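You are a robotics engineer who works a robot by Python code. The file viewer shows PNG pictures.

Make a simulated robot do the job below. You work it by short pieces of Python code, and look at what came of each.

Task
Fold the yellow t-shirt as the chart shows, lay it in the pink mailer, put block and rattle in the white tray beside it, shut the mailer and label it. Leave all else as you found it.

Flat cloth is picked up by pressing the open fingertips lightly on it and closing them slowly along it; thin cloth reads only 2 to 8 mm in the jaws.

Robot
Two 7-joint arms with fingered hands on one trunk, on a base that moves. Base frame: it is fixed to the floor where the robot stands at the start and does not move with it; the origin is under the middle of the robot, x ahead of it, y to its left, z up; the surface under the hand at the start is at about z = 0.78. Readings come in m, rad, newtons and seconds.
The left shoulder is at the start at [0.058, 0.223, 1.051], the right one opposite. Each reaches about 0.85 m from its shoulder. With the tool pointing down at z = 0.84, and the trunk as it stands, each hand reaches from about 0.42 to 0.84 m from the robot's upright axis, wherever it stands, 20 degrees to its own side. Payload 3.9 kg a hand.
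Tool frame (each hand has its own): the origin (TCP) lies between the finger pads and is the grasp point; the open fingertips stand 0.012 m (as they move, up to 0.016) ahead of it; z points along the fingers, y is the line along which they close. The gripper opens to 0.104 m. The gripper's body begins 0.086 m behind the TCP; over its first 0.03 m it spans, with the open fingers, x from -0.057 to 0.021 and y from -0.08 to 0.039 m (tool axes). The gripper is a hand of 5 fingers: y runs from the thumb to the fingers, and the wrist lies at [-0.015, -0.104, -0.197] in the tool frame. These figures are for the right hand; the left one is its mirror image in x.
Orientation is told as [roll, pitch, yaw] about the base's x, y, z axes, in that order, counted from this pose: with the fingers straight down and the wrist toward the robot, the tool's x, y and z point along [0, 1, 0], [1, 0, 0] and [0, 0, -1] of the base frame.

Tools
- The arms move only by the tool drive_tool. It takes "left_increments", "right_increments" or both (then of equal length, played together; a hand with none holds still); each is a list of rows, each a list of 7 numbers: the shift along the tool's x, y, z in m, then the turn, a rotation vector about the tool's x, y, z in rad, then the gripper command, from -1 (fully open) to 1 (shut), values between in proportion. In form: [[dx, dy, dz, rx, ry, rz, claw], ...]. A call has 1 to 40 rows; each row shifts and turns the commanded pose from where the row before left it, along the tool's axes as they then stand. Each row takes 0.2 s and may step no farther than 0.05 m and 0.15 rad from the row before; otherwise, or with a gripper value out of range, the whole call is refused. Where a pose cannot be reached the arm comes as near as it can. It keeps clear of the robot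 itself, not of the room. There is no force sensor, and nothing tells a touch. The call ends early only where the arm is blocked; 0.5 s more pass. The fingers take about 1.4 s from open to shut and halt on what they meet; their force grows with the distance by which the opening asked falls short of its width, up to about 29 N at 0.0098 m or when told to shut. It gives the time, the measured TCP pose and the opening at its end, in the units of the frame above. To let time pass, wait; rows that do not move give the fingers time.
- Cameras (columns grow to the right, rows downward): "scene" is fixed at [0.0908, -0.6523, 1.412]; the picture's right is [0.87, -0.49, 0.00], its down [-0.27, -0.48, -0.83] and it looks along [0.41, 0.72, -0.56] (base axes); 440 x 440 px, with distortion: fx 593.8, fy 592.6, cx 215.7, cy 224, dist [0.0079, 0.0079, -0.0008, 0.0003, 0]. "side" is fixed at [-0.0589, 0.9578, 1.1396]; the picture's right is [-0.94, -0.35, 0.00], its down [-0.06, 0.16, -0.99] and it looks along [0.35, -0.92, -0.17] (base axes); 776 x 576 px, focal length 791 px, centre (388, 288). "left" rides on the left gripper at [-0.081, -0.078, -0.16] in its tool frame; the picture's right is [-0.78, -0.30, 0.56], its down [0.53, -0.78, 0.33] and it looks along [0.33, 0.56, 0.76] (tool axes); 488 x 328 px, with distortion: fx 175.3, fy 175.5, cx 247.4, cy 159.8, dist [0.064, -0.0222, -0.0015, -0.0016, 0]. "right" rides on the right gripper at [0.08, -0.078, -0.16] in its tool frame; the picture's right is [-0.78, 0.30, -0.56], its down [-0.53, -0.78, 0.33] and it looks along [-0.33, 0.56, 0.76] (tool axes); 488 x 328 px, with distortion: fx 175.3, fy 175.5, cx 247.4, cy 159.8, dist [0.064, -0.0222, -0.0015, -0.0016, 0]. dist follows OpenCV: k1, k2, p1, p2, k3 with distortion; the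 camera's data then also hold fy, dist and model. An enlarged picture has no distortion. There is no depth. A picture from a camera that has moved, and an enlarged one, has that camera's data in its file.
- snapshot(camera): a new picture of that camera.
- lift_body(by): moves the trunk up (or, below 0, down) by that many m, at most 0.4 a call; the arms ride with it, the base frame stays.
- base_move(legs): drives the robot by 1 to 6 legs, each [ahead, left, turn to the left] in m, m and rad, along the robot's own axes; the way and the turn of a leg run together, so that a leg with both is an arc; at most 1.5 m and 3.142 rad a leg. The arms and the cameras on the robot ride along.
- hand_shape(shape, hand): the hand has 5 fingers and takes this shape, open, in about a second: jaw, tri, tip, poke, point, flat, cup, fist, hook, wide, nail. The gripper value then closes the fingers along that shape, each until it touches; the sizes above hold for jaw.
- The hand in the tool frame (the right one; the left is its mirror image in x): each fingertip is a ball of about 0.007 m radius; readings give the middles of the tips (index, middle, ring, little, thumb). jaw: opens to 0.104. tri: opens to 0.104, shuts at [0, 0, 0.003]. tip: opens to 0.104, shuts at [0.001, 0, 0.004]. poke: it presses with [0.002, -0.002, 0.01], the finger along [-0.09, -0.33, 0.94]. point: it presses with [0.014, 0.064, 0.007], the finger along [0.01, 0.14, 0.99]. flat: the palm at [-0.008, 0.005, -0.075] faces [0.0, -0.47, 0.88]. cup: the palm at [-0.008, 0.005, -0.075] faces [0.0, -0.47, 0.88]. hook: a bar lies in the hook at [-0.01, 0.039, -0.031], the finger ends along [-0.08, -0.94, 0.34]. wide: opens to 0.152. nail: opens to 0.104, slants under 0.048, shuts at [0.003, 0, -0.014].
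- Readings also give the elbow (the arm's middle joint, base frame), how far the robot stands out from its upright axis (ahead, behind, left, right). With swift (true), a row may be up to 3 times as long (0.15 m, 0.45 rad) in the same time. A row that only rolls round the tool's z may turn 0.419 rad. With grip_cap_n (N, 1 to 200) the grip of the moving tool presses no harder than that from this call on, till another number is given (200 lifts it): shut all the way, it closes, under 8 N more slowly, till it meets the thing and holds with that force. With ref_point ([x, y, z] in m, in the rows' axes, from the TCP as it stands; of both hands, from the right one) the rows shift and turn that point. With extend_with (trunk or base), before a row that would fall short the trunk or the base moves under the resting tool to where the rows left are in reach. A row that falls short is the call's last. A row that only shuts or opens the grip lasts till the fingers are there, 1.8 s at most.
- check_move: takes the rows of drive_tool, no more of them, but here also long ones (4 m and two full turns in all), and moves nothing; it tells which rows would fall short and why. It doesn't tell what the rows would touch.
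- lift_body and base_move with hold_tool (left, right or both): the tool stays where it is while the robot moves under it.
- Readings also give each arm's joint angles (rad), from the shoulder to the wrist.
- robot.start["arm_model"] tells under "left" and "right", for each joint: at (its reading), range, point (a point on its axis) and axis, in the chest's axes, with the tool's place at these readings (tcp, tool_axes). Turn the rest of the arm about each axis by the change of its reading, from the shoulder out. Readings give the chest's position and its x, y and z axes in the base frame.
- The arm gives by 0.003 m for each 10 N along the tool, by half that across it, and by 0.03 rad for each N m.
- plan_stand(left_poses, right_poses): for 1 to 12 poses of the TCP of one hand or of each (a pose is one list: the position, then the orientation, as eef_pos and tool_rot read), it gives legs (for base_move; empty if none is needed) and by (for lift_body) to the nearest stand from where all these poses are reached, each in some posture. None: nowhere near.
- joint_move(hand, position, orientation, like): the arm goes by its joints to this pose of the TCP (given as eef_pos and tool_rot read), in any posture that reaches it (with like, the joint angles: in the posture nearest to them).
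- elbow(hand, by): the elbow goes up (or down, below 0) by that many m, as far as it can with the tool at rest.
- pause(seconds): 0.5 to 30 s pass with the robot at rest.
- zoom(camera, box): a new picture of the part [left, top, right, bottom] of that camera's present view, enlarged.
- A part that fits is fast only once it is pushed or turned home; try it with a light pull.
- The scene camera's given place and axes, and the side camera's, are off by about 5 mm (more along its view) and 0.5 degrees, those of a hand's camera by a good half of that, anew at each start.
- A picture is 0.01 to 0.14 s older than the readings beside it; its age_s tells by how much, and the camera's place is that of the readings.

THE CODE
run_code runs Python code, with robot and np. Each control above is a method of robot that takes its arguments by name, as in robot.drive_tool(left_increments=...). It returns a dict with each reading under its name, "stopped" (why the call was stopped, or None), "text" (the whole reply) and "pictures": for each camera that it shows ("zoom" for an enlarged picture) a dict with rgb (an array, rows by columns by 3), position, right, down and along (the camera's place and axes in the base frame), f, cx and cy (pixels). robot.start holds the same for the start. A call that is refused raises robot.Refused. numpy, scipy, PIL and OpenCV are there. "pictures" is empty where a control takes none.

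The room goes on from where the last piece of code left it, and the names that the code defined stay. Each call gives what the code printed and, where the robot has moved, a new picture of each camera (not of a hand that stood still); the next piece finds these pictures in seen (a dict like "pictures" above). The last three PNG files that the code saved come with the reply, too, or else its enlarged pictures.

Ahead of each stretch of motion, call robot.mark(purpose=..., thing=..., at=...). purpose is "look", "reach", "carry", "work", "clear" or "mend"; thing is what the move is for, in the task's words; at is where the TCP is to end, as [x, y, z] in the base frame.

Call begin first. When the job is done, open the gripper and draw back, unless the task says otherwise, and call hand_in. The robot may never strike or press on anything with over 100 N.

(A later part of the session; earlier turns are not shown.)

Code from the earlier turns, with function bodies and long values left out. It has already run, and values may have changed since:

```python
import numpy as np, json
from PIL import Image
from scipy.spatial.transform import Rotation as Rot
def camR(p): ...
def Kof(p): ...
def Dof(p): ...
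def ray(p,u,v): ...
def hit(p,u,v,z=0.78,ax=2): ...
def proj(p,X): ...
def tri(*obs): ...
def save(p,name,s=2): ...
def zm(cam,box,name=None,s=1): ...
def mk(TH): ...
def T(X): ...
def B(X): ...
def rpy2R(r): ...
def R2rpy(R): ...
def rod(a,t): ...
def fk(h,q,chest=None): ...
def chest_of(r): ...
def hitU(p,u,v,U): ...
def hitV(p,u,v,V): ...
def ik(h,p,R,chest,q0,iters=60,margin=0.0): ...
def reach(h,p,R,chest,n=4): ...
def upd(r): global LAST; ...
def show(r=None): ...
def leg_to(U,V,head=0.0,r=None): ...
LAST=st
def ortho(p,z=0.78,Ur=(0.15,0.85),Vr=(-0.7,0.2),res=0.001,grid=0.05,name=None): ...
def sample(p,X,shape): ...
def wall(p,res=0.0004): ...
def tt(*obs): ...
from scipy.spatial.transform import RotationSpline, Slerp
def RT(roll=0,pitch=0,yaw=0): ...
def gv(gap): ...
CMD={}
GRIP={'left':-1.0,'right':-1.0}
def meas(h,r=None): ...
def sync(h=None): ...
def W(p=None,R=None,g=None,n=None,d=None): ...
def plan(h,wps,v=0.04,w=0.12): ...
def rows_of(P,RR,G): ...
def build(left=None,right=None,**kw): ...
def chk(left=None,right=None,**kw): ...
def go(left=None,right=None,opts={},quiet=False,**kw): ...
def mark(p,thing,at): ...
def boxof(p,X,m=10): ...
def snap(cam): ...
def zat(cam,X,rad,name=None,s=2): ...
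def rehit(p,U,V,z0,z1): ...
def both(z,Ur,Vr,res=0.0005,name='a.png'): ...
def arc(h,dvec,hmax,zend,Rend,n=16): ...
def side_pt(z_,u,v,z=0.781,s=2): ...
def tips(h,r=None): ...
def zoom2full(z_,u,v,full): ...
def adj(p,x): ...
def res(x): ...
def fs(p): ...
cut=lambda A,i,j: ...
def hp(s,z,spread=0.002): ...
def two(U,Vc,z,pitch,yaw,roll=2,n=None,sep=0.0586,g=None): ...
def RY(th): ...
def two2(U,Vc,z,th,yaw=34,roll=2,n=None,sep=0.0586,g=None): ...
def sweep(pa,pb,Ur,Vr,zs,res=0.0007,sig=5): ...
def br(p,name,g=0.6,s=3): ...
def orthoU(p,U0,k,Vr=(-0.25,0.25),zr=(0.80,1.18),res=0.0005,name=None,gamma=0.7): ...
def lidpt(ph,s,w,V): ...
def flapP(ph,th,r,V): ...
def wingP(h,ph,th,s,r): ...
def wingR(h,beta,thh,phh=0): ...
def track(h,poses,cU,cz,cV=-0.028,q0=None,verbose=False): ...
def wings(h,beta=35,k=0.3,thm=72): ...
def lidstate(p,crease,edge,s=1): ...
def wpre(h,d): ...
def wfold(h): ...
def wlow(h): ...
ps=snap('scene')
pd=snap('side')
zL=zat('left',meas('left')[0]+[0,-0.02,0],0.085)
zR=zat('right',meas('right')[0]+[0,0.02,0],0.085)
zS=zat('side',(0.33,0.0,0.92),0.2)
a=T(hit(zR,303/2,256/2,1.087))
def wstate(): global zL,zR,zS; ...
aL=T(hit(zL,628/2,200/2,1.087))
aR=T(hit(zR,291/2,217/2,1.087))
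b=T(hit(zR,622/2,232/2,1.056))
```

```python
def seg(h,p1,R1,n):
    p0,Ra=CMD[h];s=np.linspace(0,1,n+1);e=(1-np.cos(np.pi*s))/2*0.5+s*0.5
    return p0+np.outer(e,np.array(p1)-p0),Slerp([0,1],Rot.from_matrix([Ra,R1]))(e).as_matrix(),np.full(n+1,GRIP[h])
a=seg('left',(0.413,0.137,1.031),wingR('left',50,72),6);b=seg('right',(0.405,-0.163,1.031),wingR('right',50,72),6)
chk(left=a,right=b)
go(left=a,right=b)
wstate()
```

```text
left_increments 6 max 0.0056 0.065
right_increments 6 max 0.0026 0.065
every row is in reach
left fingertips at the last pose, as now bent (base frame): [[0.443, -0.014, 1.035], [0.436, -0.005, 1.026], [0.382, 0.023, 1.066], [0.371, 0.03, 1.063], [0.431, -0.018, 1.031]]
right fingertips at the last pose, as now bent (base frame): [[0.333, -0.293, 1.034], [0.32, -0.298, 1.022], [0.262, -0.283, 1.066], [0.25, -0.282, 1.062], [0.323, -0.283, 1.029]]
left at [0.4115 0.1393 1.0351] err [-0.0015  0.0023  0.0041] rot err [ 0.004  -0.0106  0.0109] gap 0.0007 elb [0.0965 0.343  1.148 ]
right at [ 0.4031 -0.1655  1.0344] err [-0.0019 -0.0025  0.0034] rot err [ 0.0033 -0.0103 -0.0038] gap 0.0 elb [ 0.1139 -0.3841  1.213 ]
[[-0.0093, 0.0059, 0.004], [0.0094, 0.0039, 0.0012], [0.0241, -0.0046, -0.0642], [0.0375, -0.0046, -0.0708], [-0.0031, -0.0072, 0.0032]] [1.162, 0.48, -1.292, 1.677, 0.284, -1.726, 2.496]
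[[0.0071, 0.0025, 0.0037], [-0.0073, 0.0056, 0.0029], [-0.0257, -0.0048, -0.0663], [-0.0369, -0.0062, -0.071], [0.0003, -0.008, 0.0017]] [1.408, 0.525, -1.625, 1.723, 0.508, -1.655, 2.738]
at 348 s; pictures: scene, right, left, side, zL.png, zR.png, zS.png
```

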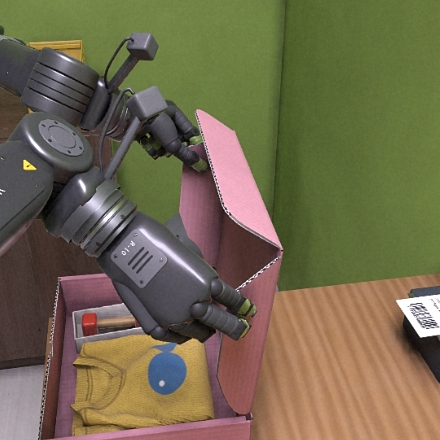

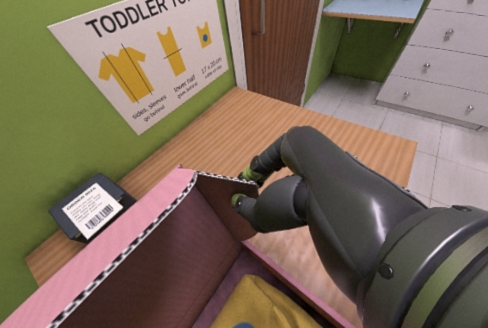

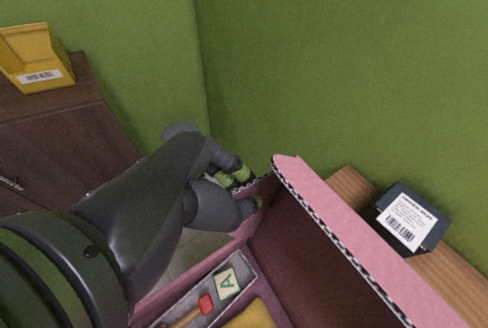

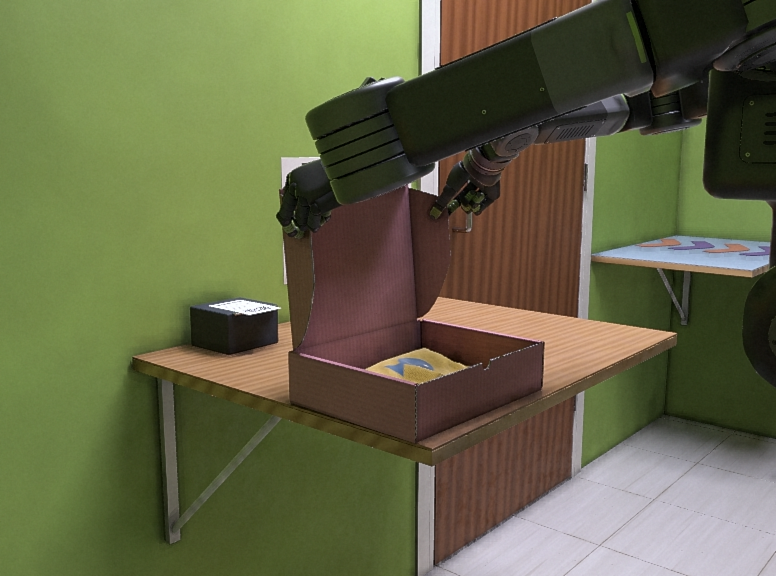

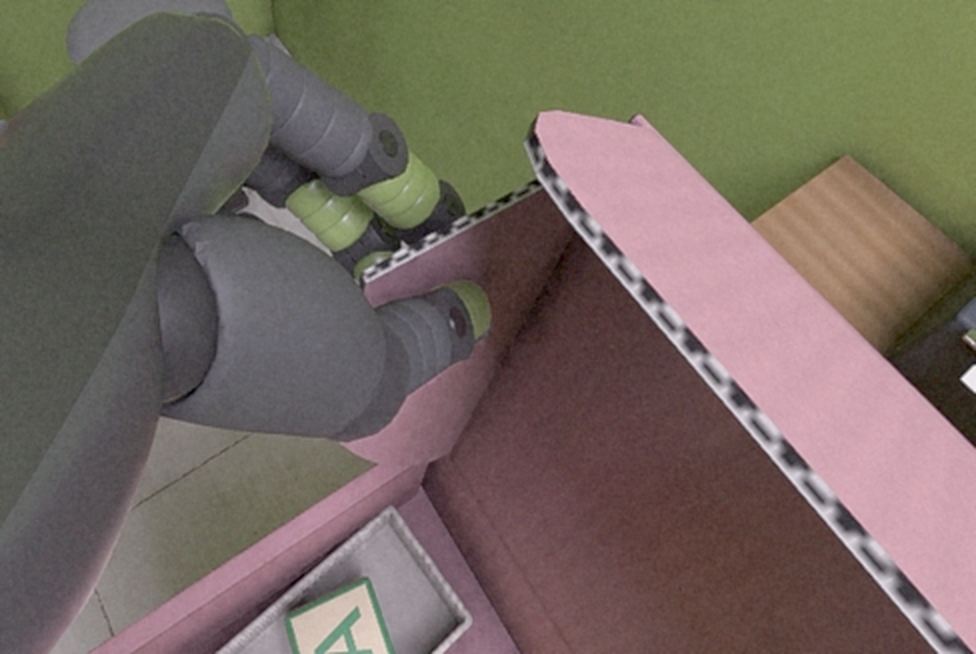

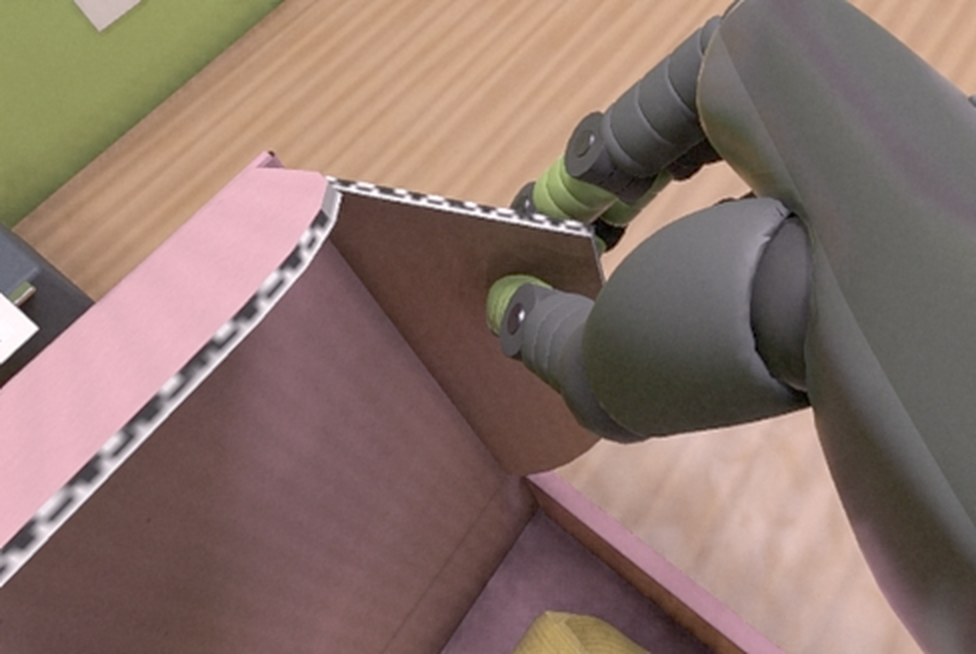

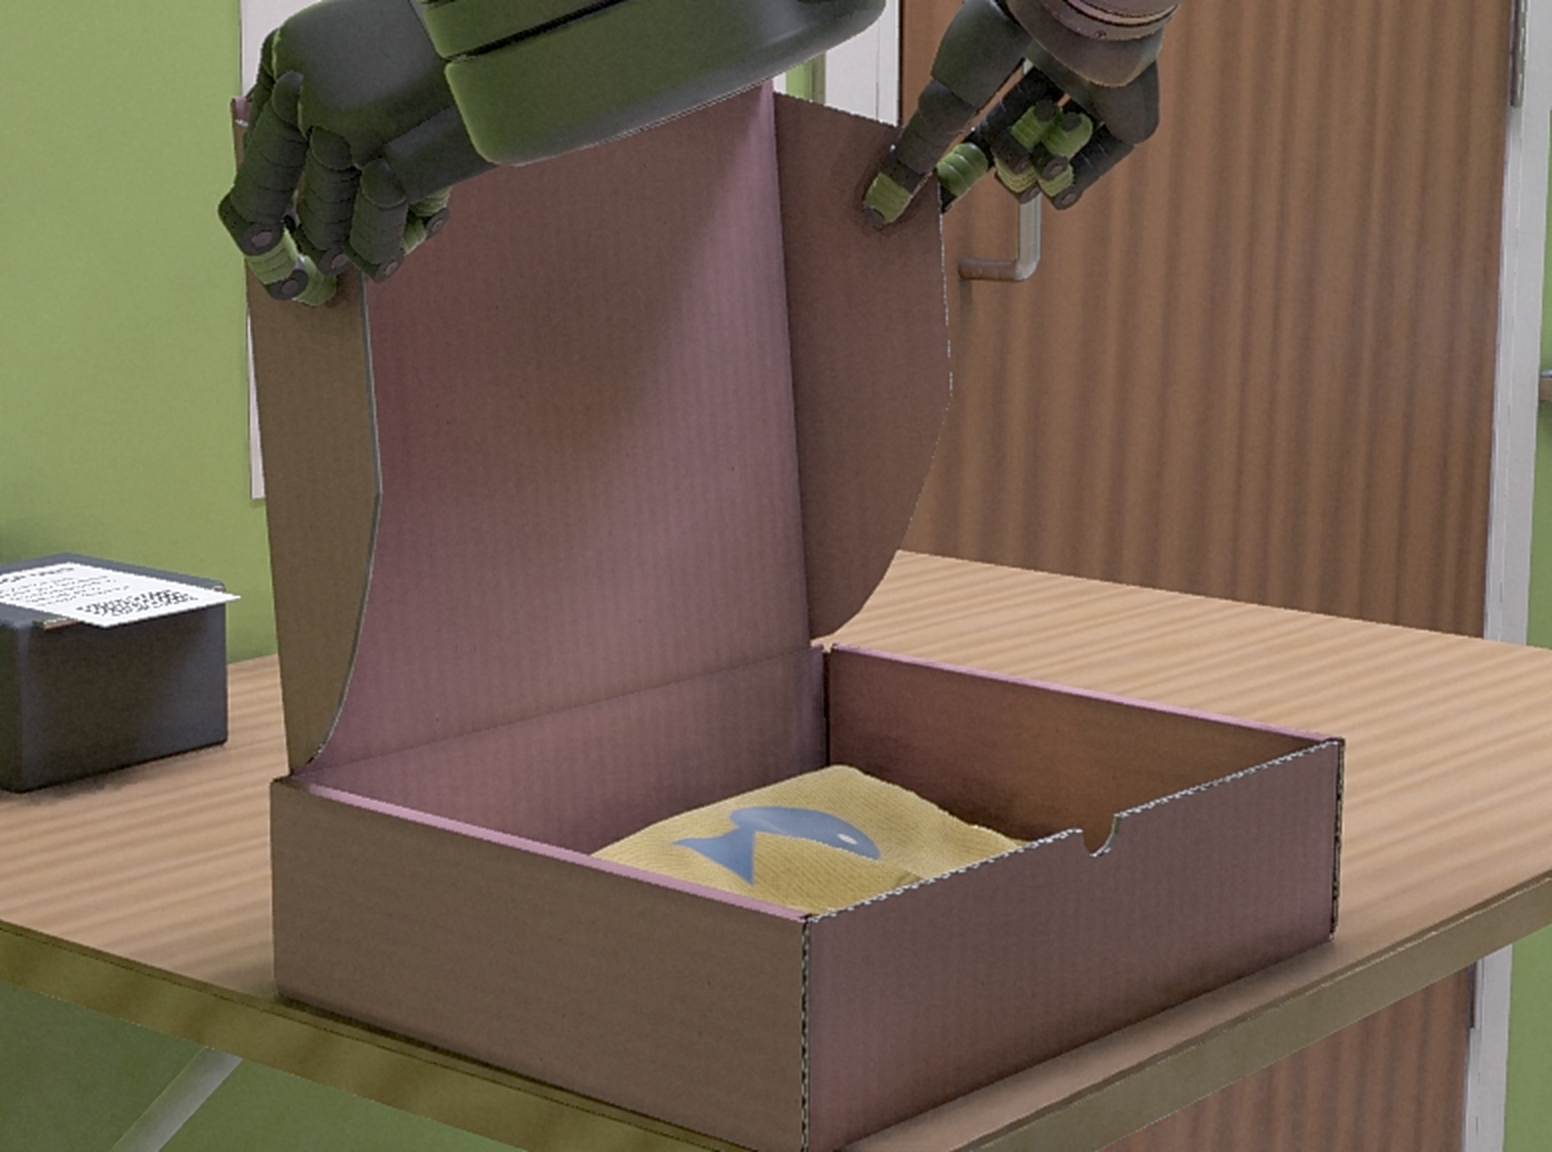

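```python
ps=snap('scene')
aL=T(hit(zL,637/2,119/2,1.086));b=T(hit(zL,366/2,277/2,1.060));print(aL,b,np.degrees(np.arctan2(aL[0]-b[0],b[1]-aL[1])),np.linalg.norm((aL-b)[:2]))
aR=T(hit(zR,270/2,155/2,1.086));b=T(hit(zR,592/2,230/2,1.060));print(aR,b,np.degrees(np.arctan2(aR[0]-b[0],aR[1]-b[1])),np.linalg.norm((aR-b)[:2]))
print('hinge L',T(hit(zL,425/2,468/2,0.855)),'hinge R',T(hit(zR,530/2,478/2,0.855)))
for nm,uv,z in [('FL top',(806,920),0.853),('FR top',(1340,740),0.853),('BL top',(272,783),0.853),('BL bot',(275,992),0.78),('FR bot',(1334,937),0.78)]:
    print(nm,T(hit(fs(zS),uv[0]/2,uv[1]/2,z)))
print('old',T(hit(fs(pd),408,378,0.853)),T(hit(fs(pd),532,337,0.853)),T(hit(fs(pd),283,348,0.853)))
print(tt((zL,637/2,119/2),(fs(zS),236/2,100/2)),tt((zR,270/2,155/2),(ps,282,250)))
print(tips('left'));print(tips('right'))
```

```text
[0.4485 0.1279 1.086 ] [0.3867 0.1381 1.06  ] 80.59805716352233 0.06269866067141794
[ 0.4453 -0.1396  1.086 ] [ 0.3879 -0.1724  1.06  ] 60.28136807866617 0.0661071808884453
hinge L [0.4159 0.1304 0.855 ] hinge R [ 0.4137 -0.146   0.855 ]
FL top [0.2021 0.1439 0.853 ]
FR top [ 0.1912 -0.1519  0.853 ]
BL top [0.4405 0.137  0.853 ]
BL bot [0.4374 0.1407 0.78  ]
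FR bot [ 0.1899 -0.1502  0.78  ]
old [0.2289 0.1267 0.853 ] [ 0.2211 -0.1696  0.853 ] [0.4657 0.1253 0.853 ]
(array([0.4537, 0.1312, 1.083 ]), [0.0025, 0.0025]) (array([ 0.4488, -0.1422,  1.0772]), [0.0034, 0.0034])
[[0.4225 0.1421 1.0381]
 [0.4066 0.145  1.0281]
 [0.3528 0.1527 1.0682]
 [0.339  0.157  1.0645]
 [0.4136 0.1311 1.0346]]
[[ 0.4113 -0.1655  1.0362]
 [ 0.4013 -0.172   1.0274]
 [ 0.342  -0.1801  1.068 ]
 [ 0.3305 -0.1823  1.0643]
 [ 0.4019 -0.1575  1.0333]]
at 348 s; pictures: none, as the robot has not moved
```

```python
a=seg('left',(0.404,0.110,1.031),wingR('left',50,73),6);b=seg('right',(0.392,-0.145,1.031),wingR('right',50,73),6)
chk(left=a,right=b)
go(left=a,right=b,opts=dict(grip_cap_n=9))
wstate()
```

```text
left_increments 6 max 0.0059 0.004
right_increments 6 max 0.0046 0.004
every row is in reach
left fingertips at the last pose, as now bent (base frame): [[0.426, -0.035, 1.035], [0.413, -0.027, 1.024], [0.364, 0.0, 1.066], [0.353, 0.007, 1.062], [0.414, -0.042, 1.032]]
right fingertips at the last pose, as now bent (base frame): [[0.326, -0.272, 1.033], [0.313, -0.274, 1.024], [0.256, -0.261, 1.066], [0.244, -0.259, 1.062], [0.32, -0.26, 1.03]]
left at [0.4028 0.1149 1.0349] err [-0.0012  0.0049  0.0039] rot err [ 0.0013 -0.0096  0.0145] gap 0.0 elb [0.1036 0.3232 1.143 ]
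right at [ 0.3902 -0.15    1.0332] err [-0.0018 -0.005   0.0022] rot err [-0.0015 -0.0055 -0.0143] gap 0.0 elb [ 0.1195 -0.3704  1.208 ]
[[-0.009, 0.0088, 0.0048], [0.0088, 0.0049, 0.0027], [0.0241, -0.0046, -0.0642], [0.0375, -0.0046, -0.0708], [-0.0031, -0.0072, 0.0032]] [1.155, 0.412, -1.29, 1.672, 0.265, -1.796, 2.527]
[[0.01, 0.0067, 0.0051], [-0.0092, 0.0022, 0.0018], [-0.0257, -0.0048, -0.0663], [-0.0369, -0.0062, -0.071], [0.0045, -0.0099, 0.0023]] [1.395, 0.48, -1.618, 1.738, 0.508, -1.737, 2.78]
at 350 s; pictures: scene, right, left, side, zL.png, zR.png, zS.png
```

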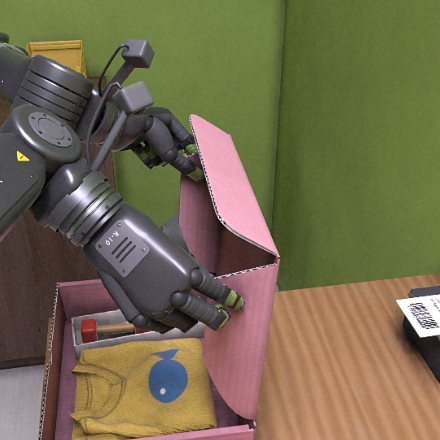

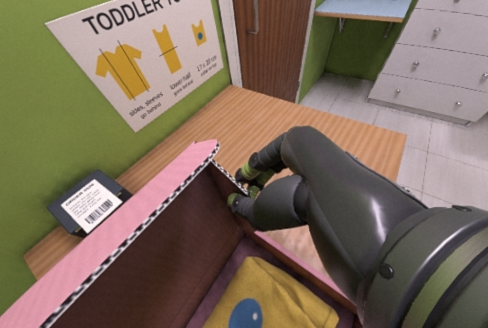

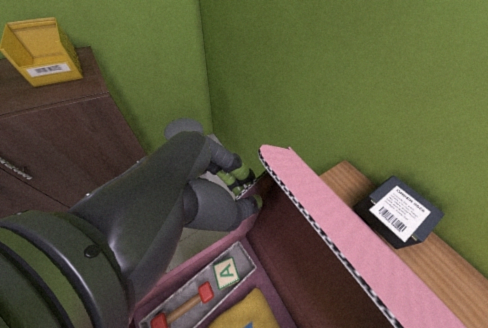

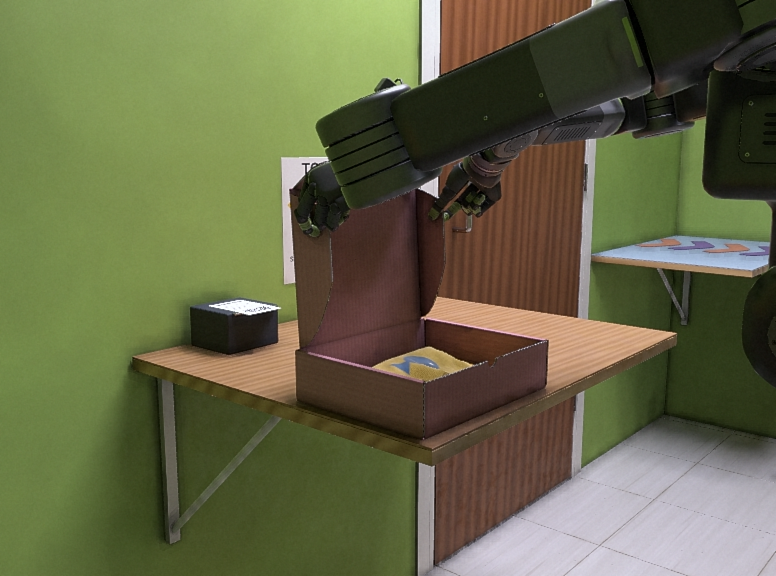

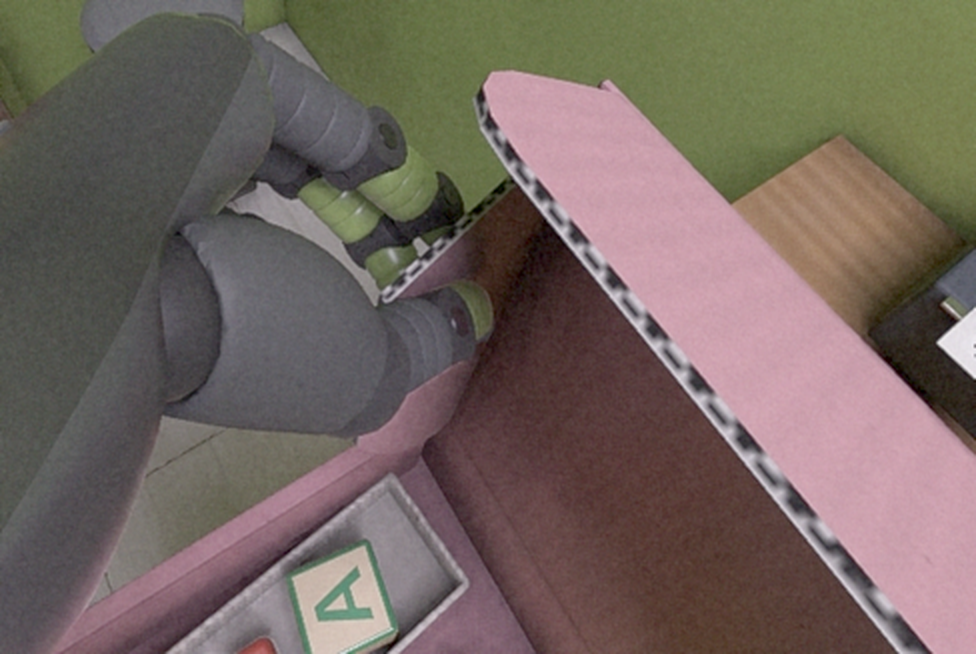

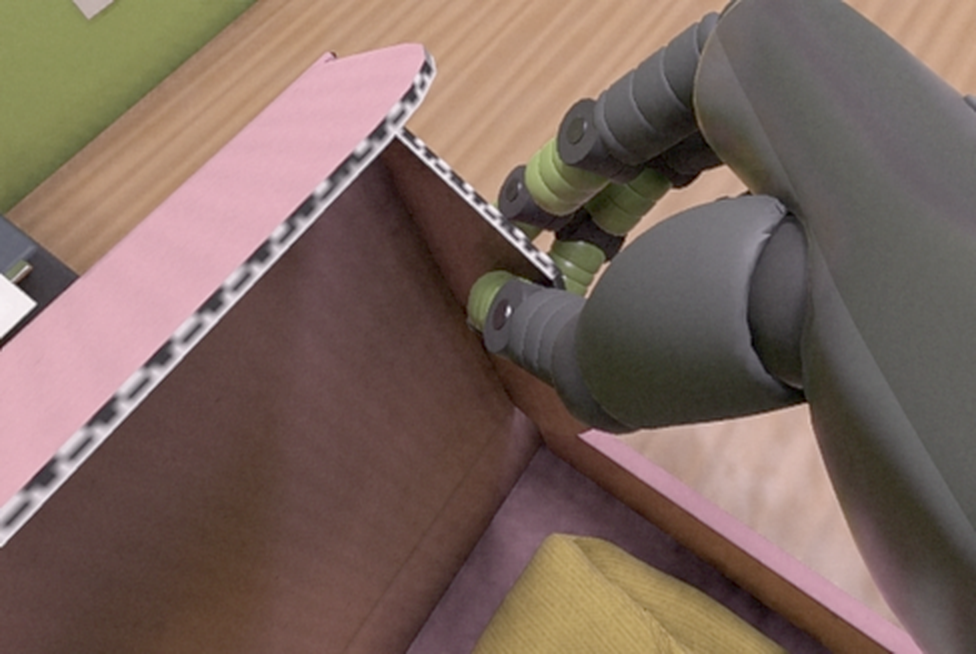

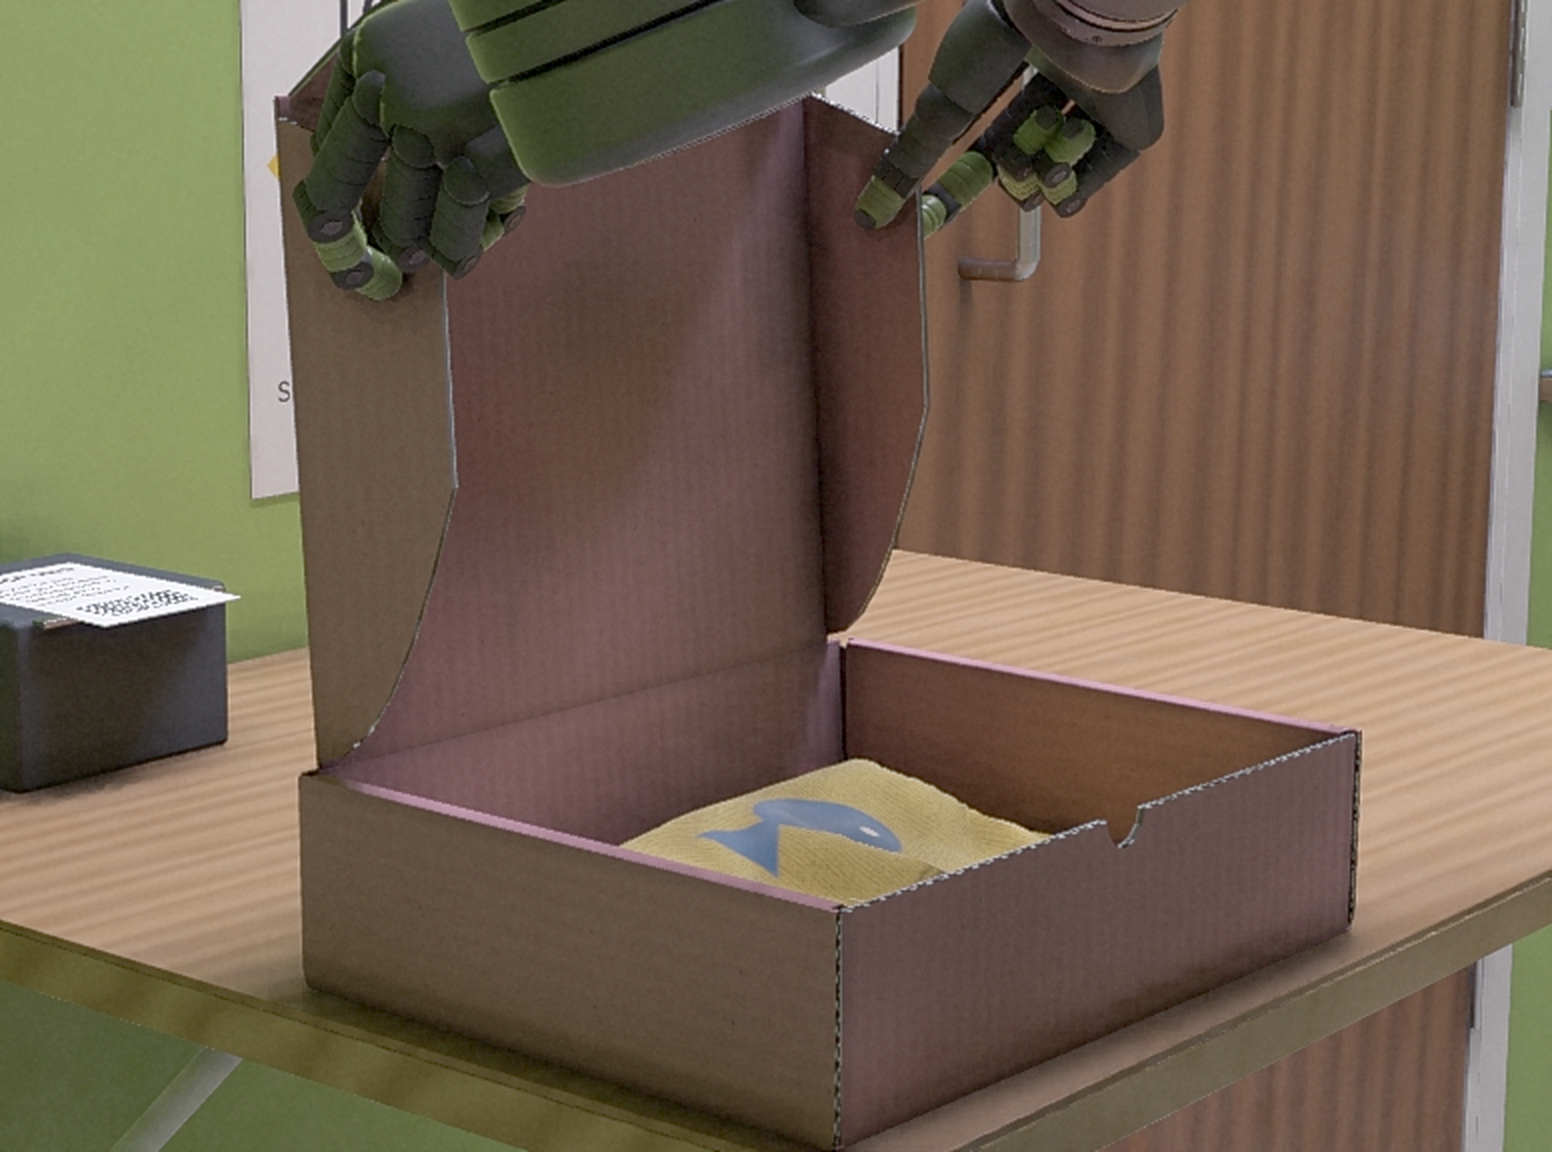

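```python
ps=snap('scene');pr=snap('right');plf=snap('left')
aL=T(hit(zL,606/2,84/2,1.087));b=T(hit(zL,385/2,297/2,1.061));print(aL,b,np.degrees(np.arctan2(aL[0]-b[0],b[1]-aL[1])),np.linalg.norm((aL-b)[:2]))
aR=T(hit(zR,333/2,56/2,1.087));b=T(hit(zR,560/2,282/2,1.061));print(aR,b,np.degrees(np.arctan2(aR[0]-b[0],aR[1]-b[1])),np.linalg.norm((aR-b)[:2]))
print('L wall',T(hit(zL,360/2,447/2,0.853)),T(hit(zL,70/2,625/2,0.853)),'inner',T(hit(zL,370/2,462/2,0.853)),T(hit(zL,100/2,635/2,0.853)))
print('R wall',T(hit(zR,582/2,435/2,0.853)),T(hit(zR,880/2,652/2,0.853)),'outer',T(hit(zR,620/2,434/2,0.853)),T(hit(zR,920/2,652/2,0.853)))
print('scene',T(hit(ps,57,283,0.853)),T(hit(ps,255,426,0.853)))
print(tips('left'));print(tips('right'))
zc=zm('scene',[20,240,300,440],'zc.png',2)
a=ortho(plf,0.853,(0.15,0.47),(-0.2,0.18),0.0005);b=ortho(pr,0.853,(0.15,0.47),(-0.2,0.18),0.0005)
Image.fromarray((255*(np.hstack([a,b])/255.)**0.65).astype(np.uint8)).save('o1.png')
```

```text
[0.4398 0.1151 1.087 ] [0.3786 0.1069 1.061 ] 97.5908857588583 0.061752242211657746
[ 0.439  -0.1513  1.087 ] [ 0.3729 -0.1409  1.061 ] 98.90295715316988 0.06690633949881754
L wall [0.387  0.1292 0.853 ] [0.2593 0.1321 0.853 ] inner [0.3876 0.1213 0.853 ] [0.2677 0.1227 0.853 ]
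R wall [ 0.3898 -0.1589  0.853 ] [ 0.2521 -0.1523  0.853 ] outer [ 0.3754 -0.1685  0.853 ] [ 0.2397 -0.1605  0.853 ]
scene [0.191  0.1236 0.853 ] [ 0.4219 -0.1705  0.853 ]
[[0.4148 0.1206 1.0371]
 [0.3994 0.121  1.0272]
 [0.3438 0.1271 1.068 ]
 [0.3299 0.1311 1.0644]
 [0.405  0.1068 1.0345]]
[[ 0.4025 -0.1534  1.0358]
 [ 0.3852 -0.1538  1.0259]
 [ 0.3288 -0.1627  1.0672]
 [ 0.3173 -0.1646  1.0635]
 [ 0.3921 -0.1391  1.0343]]
at 350 s; pictures: zc.png, o1.png
```

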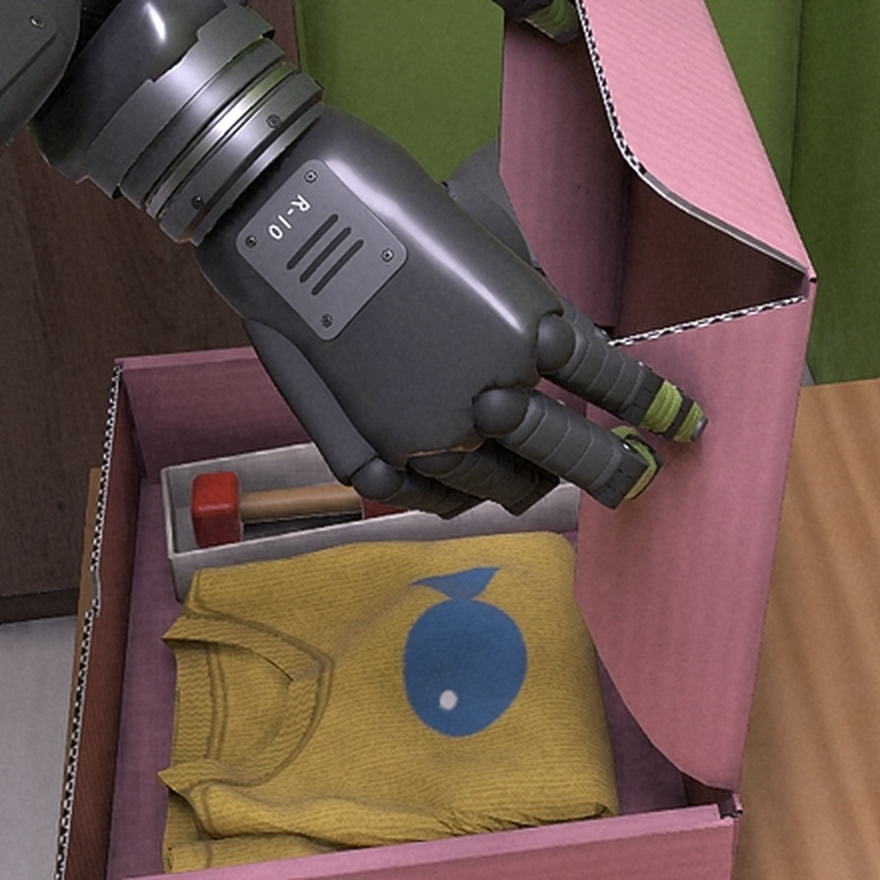

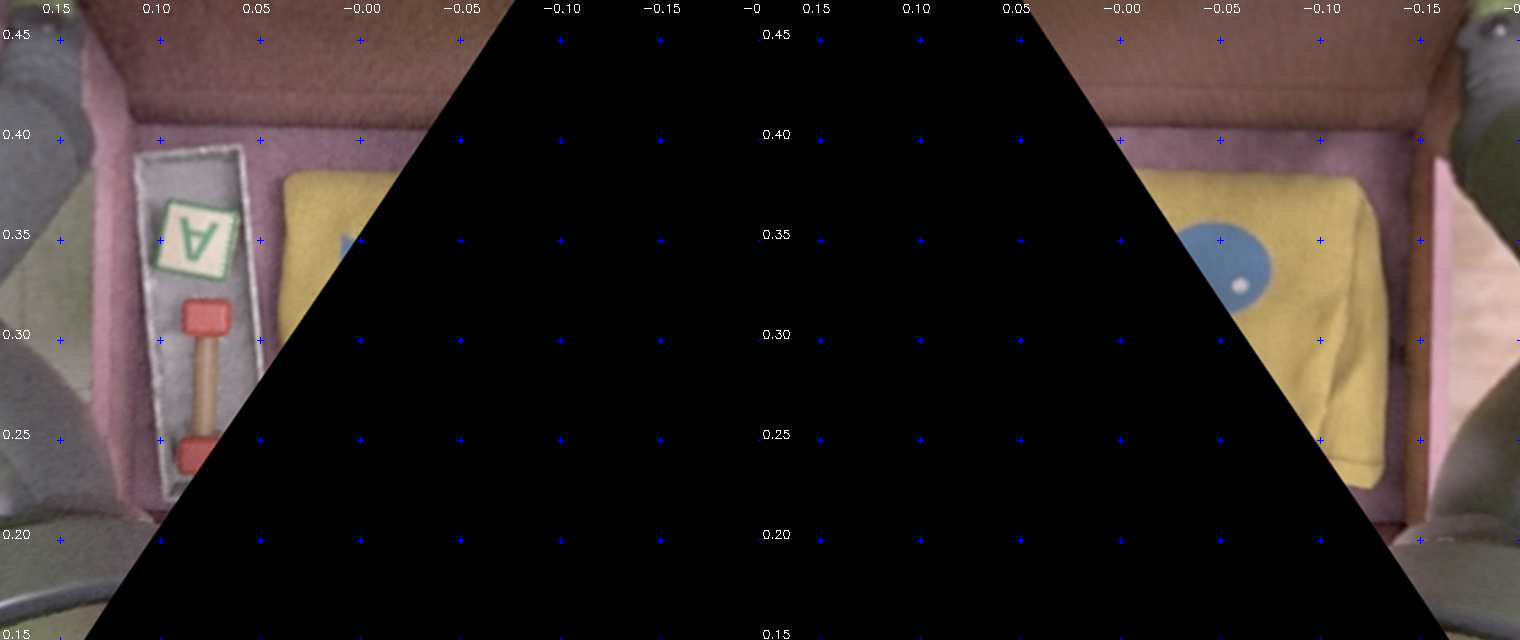

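```python
HP=np.array([0.424,-0.019,0.857]);BY=np.radians(-1.5)
AX=np.array([-np.sin(BY),np.cos(BY),0])
def RH(a): return Rot.from_rotvec(-AX*np.radians(a)).as_matrix()
C0={h:CMD[h] for h in ('left','right')}
def low(h,steps): return [W(HP+RH(a)@(C0[h][0]-HP),RH(b)@C0[h][1],n=1) for a,b in steps]
stL=[(2,2),(6,6),(12,12),(18,18),(24,24),(30,30),(36,35),(42,40),(48,45),(54,49),(59,52),(63,53),(65,54)]
stR=[(2,2),(6,6),(12,12),(18,18),(24,24),(30,29),(36,33),(42,37),(48,41),(54,44),(59,46),(63,47),(65,47)]
chk(left=low('left',stL),right=low('right',stR))
print(low('left',stL)[-1]['p'],low('right',stR)[-1]['p'])
for h,s in (('left',stL),('right',stR)):
    track(h,[(w['p'],w['R']) for w in low(h,s)][::3],-0.216,1.261,cV=-0.015,verbose=True)
```

```text
left_increments 13 max 0.0184 0.105
right_increments 13 max 0.0185 0.105
left hand would fall short: row 11, 12, 13 (row 11: joint 7 at its end (1 is at the shoulder); short by 0.015 m and 0.052 rad; another posture of the arm reaches the last pose; with extend_with the robot looks for a place from which the rows are in reach)
right hand would fall short: row 12, 13 (row 12: joint 7 at its end (1 is at the shoulder); short by 0.006 m and 0.017 rad; another posture of the arm reaches the last pose; with extend_with the robot looks for a place from which the rows are in reach)
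left fingertips at the last pose, as now bent (base frame): [[0.288, 0.022, 0.921], [0.287, 0.023, 0.903], [0.228, 0.053, 0.882], [0.224, 0.057, 0.869], [0.28, 0.011, 0.912]]
right fingertips at the last pose, as now bent (base frame): [[0.192, -0.223, 0.916], [0.187, -0.222, 0.896], [0.12, -0.207, 0.884], [0.114, -0.208, 0.873], [0.191, -0.208, 0.906]]
[0.2598 0.1138 0.9094] [ 0.2509 -0.1413  0.9045]
[0.398 0.11  1.03 ] e 0.0000 q [ 1.14  0.42 -1.31  1.69  0.24 -1.79  2.55] elb [0.1  0.32 1.14] wr [0.23 0.05 1.17]
[0.351 0.111 1.015] e 0.0000 q [ 1.02  0.49 -1.46  1.9  -0.11 -1.83  2.81] elb [0.08 0.35 1.11] wr [0.15 0.05 1.1 ]
[0.306 0.113 0.984] e 0.0001 q [ 0.74  0.5  -1.48  1.89 -0.64 -1.82  2.95] elb [0.02 0.35 1.04] wr [0.09 0.05 1.01]
[0.273 0.113 0.94 ] e 0.0349 q [-0.15  0.05 -0.51  1.71 -1.69 -0.97  2.95] elb [-0.21  0.22  0.93] wr [0.05 0.07 0.91]
[0.26  0.114 0.909] e 0.1533 q [-0.28  0.17 -0.49  1.66 -1.71 -1.05  2.95] elb [-0.25  0.26  0.94] wr [0.   0.11 0.86]
[ 0.386 -0.145  1.03 ] e 0.0000 q [ 1.38  0.47 -1.63  1.75  0.47 -1.72  2.8 ] elb [ 0.12 -0.37  1.2 ] wr [ 0.22 -0.09  1.17]
[ 0.34  -0.144  1.014] e 0.0000 q [ 1.15  0.51 -1.64  1.94  0.   -1.87  2.95] elb [ 0.09 -0.38  1.14] wr [ 0.14 -0.08  1.1 ]
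[ 0.295 -0.142  0.981] e 0.0000 q [ 0.78  0.5  -1.55  1.92 -0.59 -1.88  2.95] elb [ 0.03 -0.38  1.05] wr [ 0.08 -0.08  1.01]
[ 0.263 -0.142  0.936] e 0.0001 q [ 0.23  0.39 -1.11  1.75 -1.22 -1.54  2.95] elb [-0.1  -0.34  0.96] wr [ 0.05 -0.08  0.92]
[ 0.251 -0.141  0.905] e 0.0648 q [-0.23  0.08 -0.51  1.66 -1.72 -1.02  2.95] elb [-0.23 -0.25  0.94] wr [ 0.02 -0.1   0.88]
at 350 s; pictures: scene, side
```

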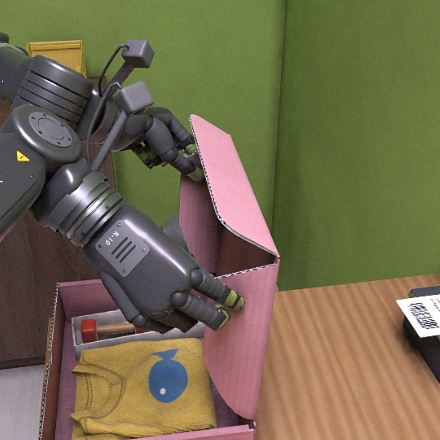

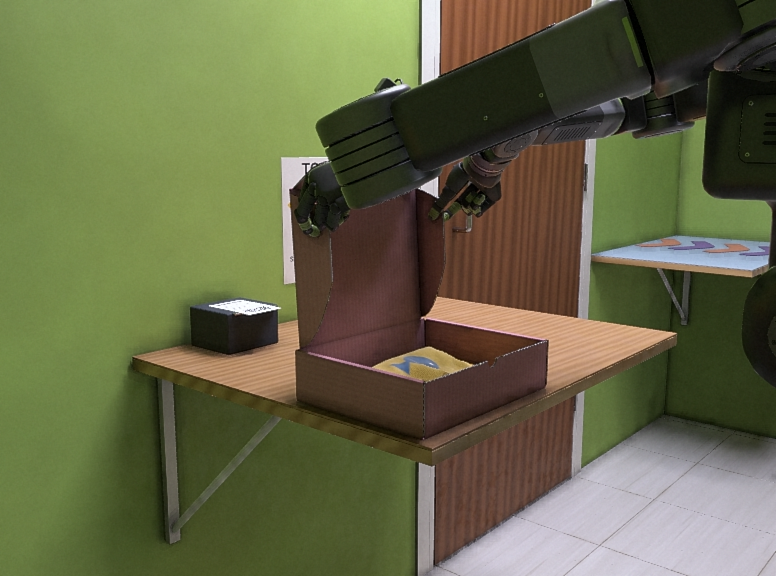

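```python
def low(h,steps): return [W(HP+RH(a)@(C0[h][0]-HP)+[du,0,0],RH(b)@C0[h][1],n=1) for a,b,du in steps]
st1=[(2,2,0),(6,6,0.001),(12,12,0.002),(18,18,0.003),(24,23,0.004),(30,28,0.005),(36,32,0.006),(41,35,0.007),(44,37,0.007)]
st2=[(47,38,0.008),(52,40,0.009),(57,42,0.010),(62,43,0.011),(65,43.5,0.012)]
chk(left=low('left',st1+st2),right=low('right',st1+st2))
mark('work','mailer lid',low('right',st2)[-1]['p'])
go(left=low('left',st1),right=low('right',st1))
def wstate():
    global zL,zR,zS
    for h in ('left','right'): print(np.round(LAST[h+'_fingertips'],4).tolist(),LAST[h+'_joint angles'])
    zL=zat('left',meas('left')[0]+[0,-0.01,0],0.09);br(zL,'zL.png',0.55,2)
    zR=zat('right',meas('right')[0]+[0,0.01,0],0.09);br(zR,'zR.png',0.55,2)
    zS=zat('side',(0.30,0.0,0.90),0.18);br(zS,'zS.png',0.65,2)
wstate()
```

```text
left_increments 14 max 0.0176 0.105
right_increments 14 max 0.0177 0.105
every row is in reach
left fingertips at the last pose, as now bent (base frame): [[0.302, 0.018, 0.92], [0.297, 0.02, 0.902], [0.235, 0.051, 0.893], [0.229, 0.056, 0.882], [0.291, 0.007, 0.911]]
right fingertips at the last pose, as now bent (base frame): [[0.203, -0.227, 0.915], [0.198, -0.226, 0.896], [0.13, -0.211, 0.888], [0.123, -0.212, 0.877], [0.203, -0.212, 0.906]]
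left at [0.2927 0.1157 0.9715] err [-0.004   0.0027  0.0056] rot err [-0.0105 -0.0156  0.0111] gap 0.0 elb [-0.0139  0.3426  1.013 ]
right at [ 0.2818 -0.1464  0.9665] err [-0.0045 -0.0044  0.0043] rot err [ 0.0101 -0.0122 -0.0139] gap 0.0 elb [ 0.0175 -0.3763  1.035 ]
[[-0.0087, 0.0099, 0.0048], [0.009, 0.0051, 0.0027], [0.0241, -0.0046, -0.0642], [0.0375, -0.0046, -0.0708], [-0.0007, -0.0065, 0.0034]] [0.576, 0.482, -1.363, 1.868, -0.82, -1.742, 2.934]
[[0.0102, 0.0092, 0.0059], [-0.0078, 0.004, 0.0039], [-0.0257, -0.0048, -0.0663], [-0.0369, -0.0062, -0.071], [0.0009, -0.009, 0.0026]] [0.705, 0.497, -1.559, 1.876, -0.728, -1.89, 3.021]
at 352 s; pictures: scene, right, left, side, zL.png, zR.png, zS.png
```

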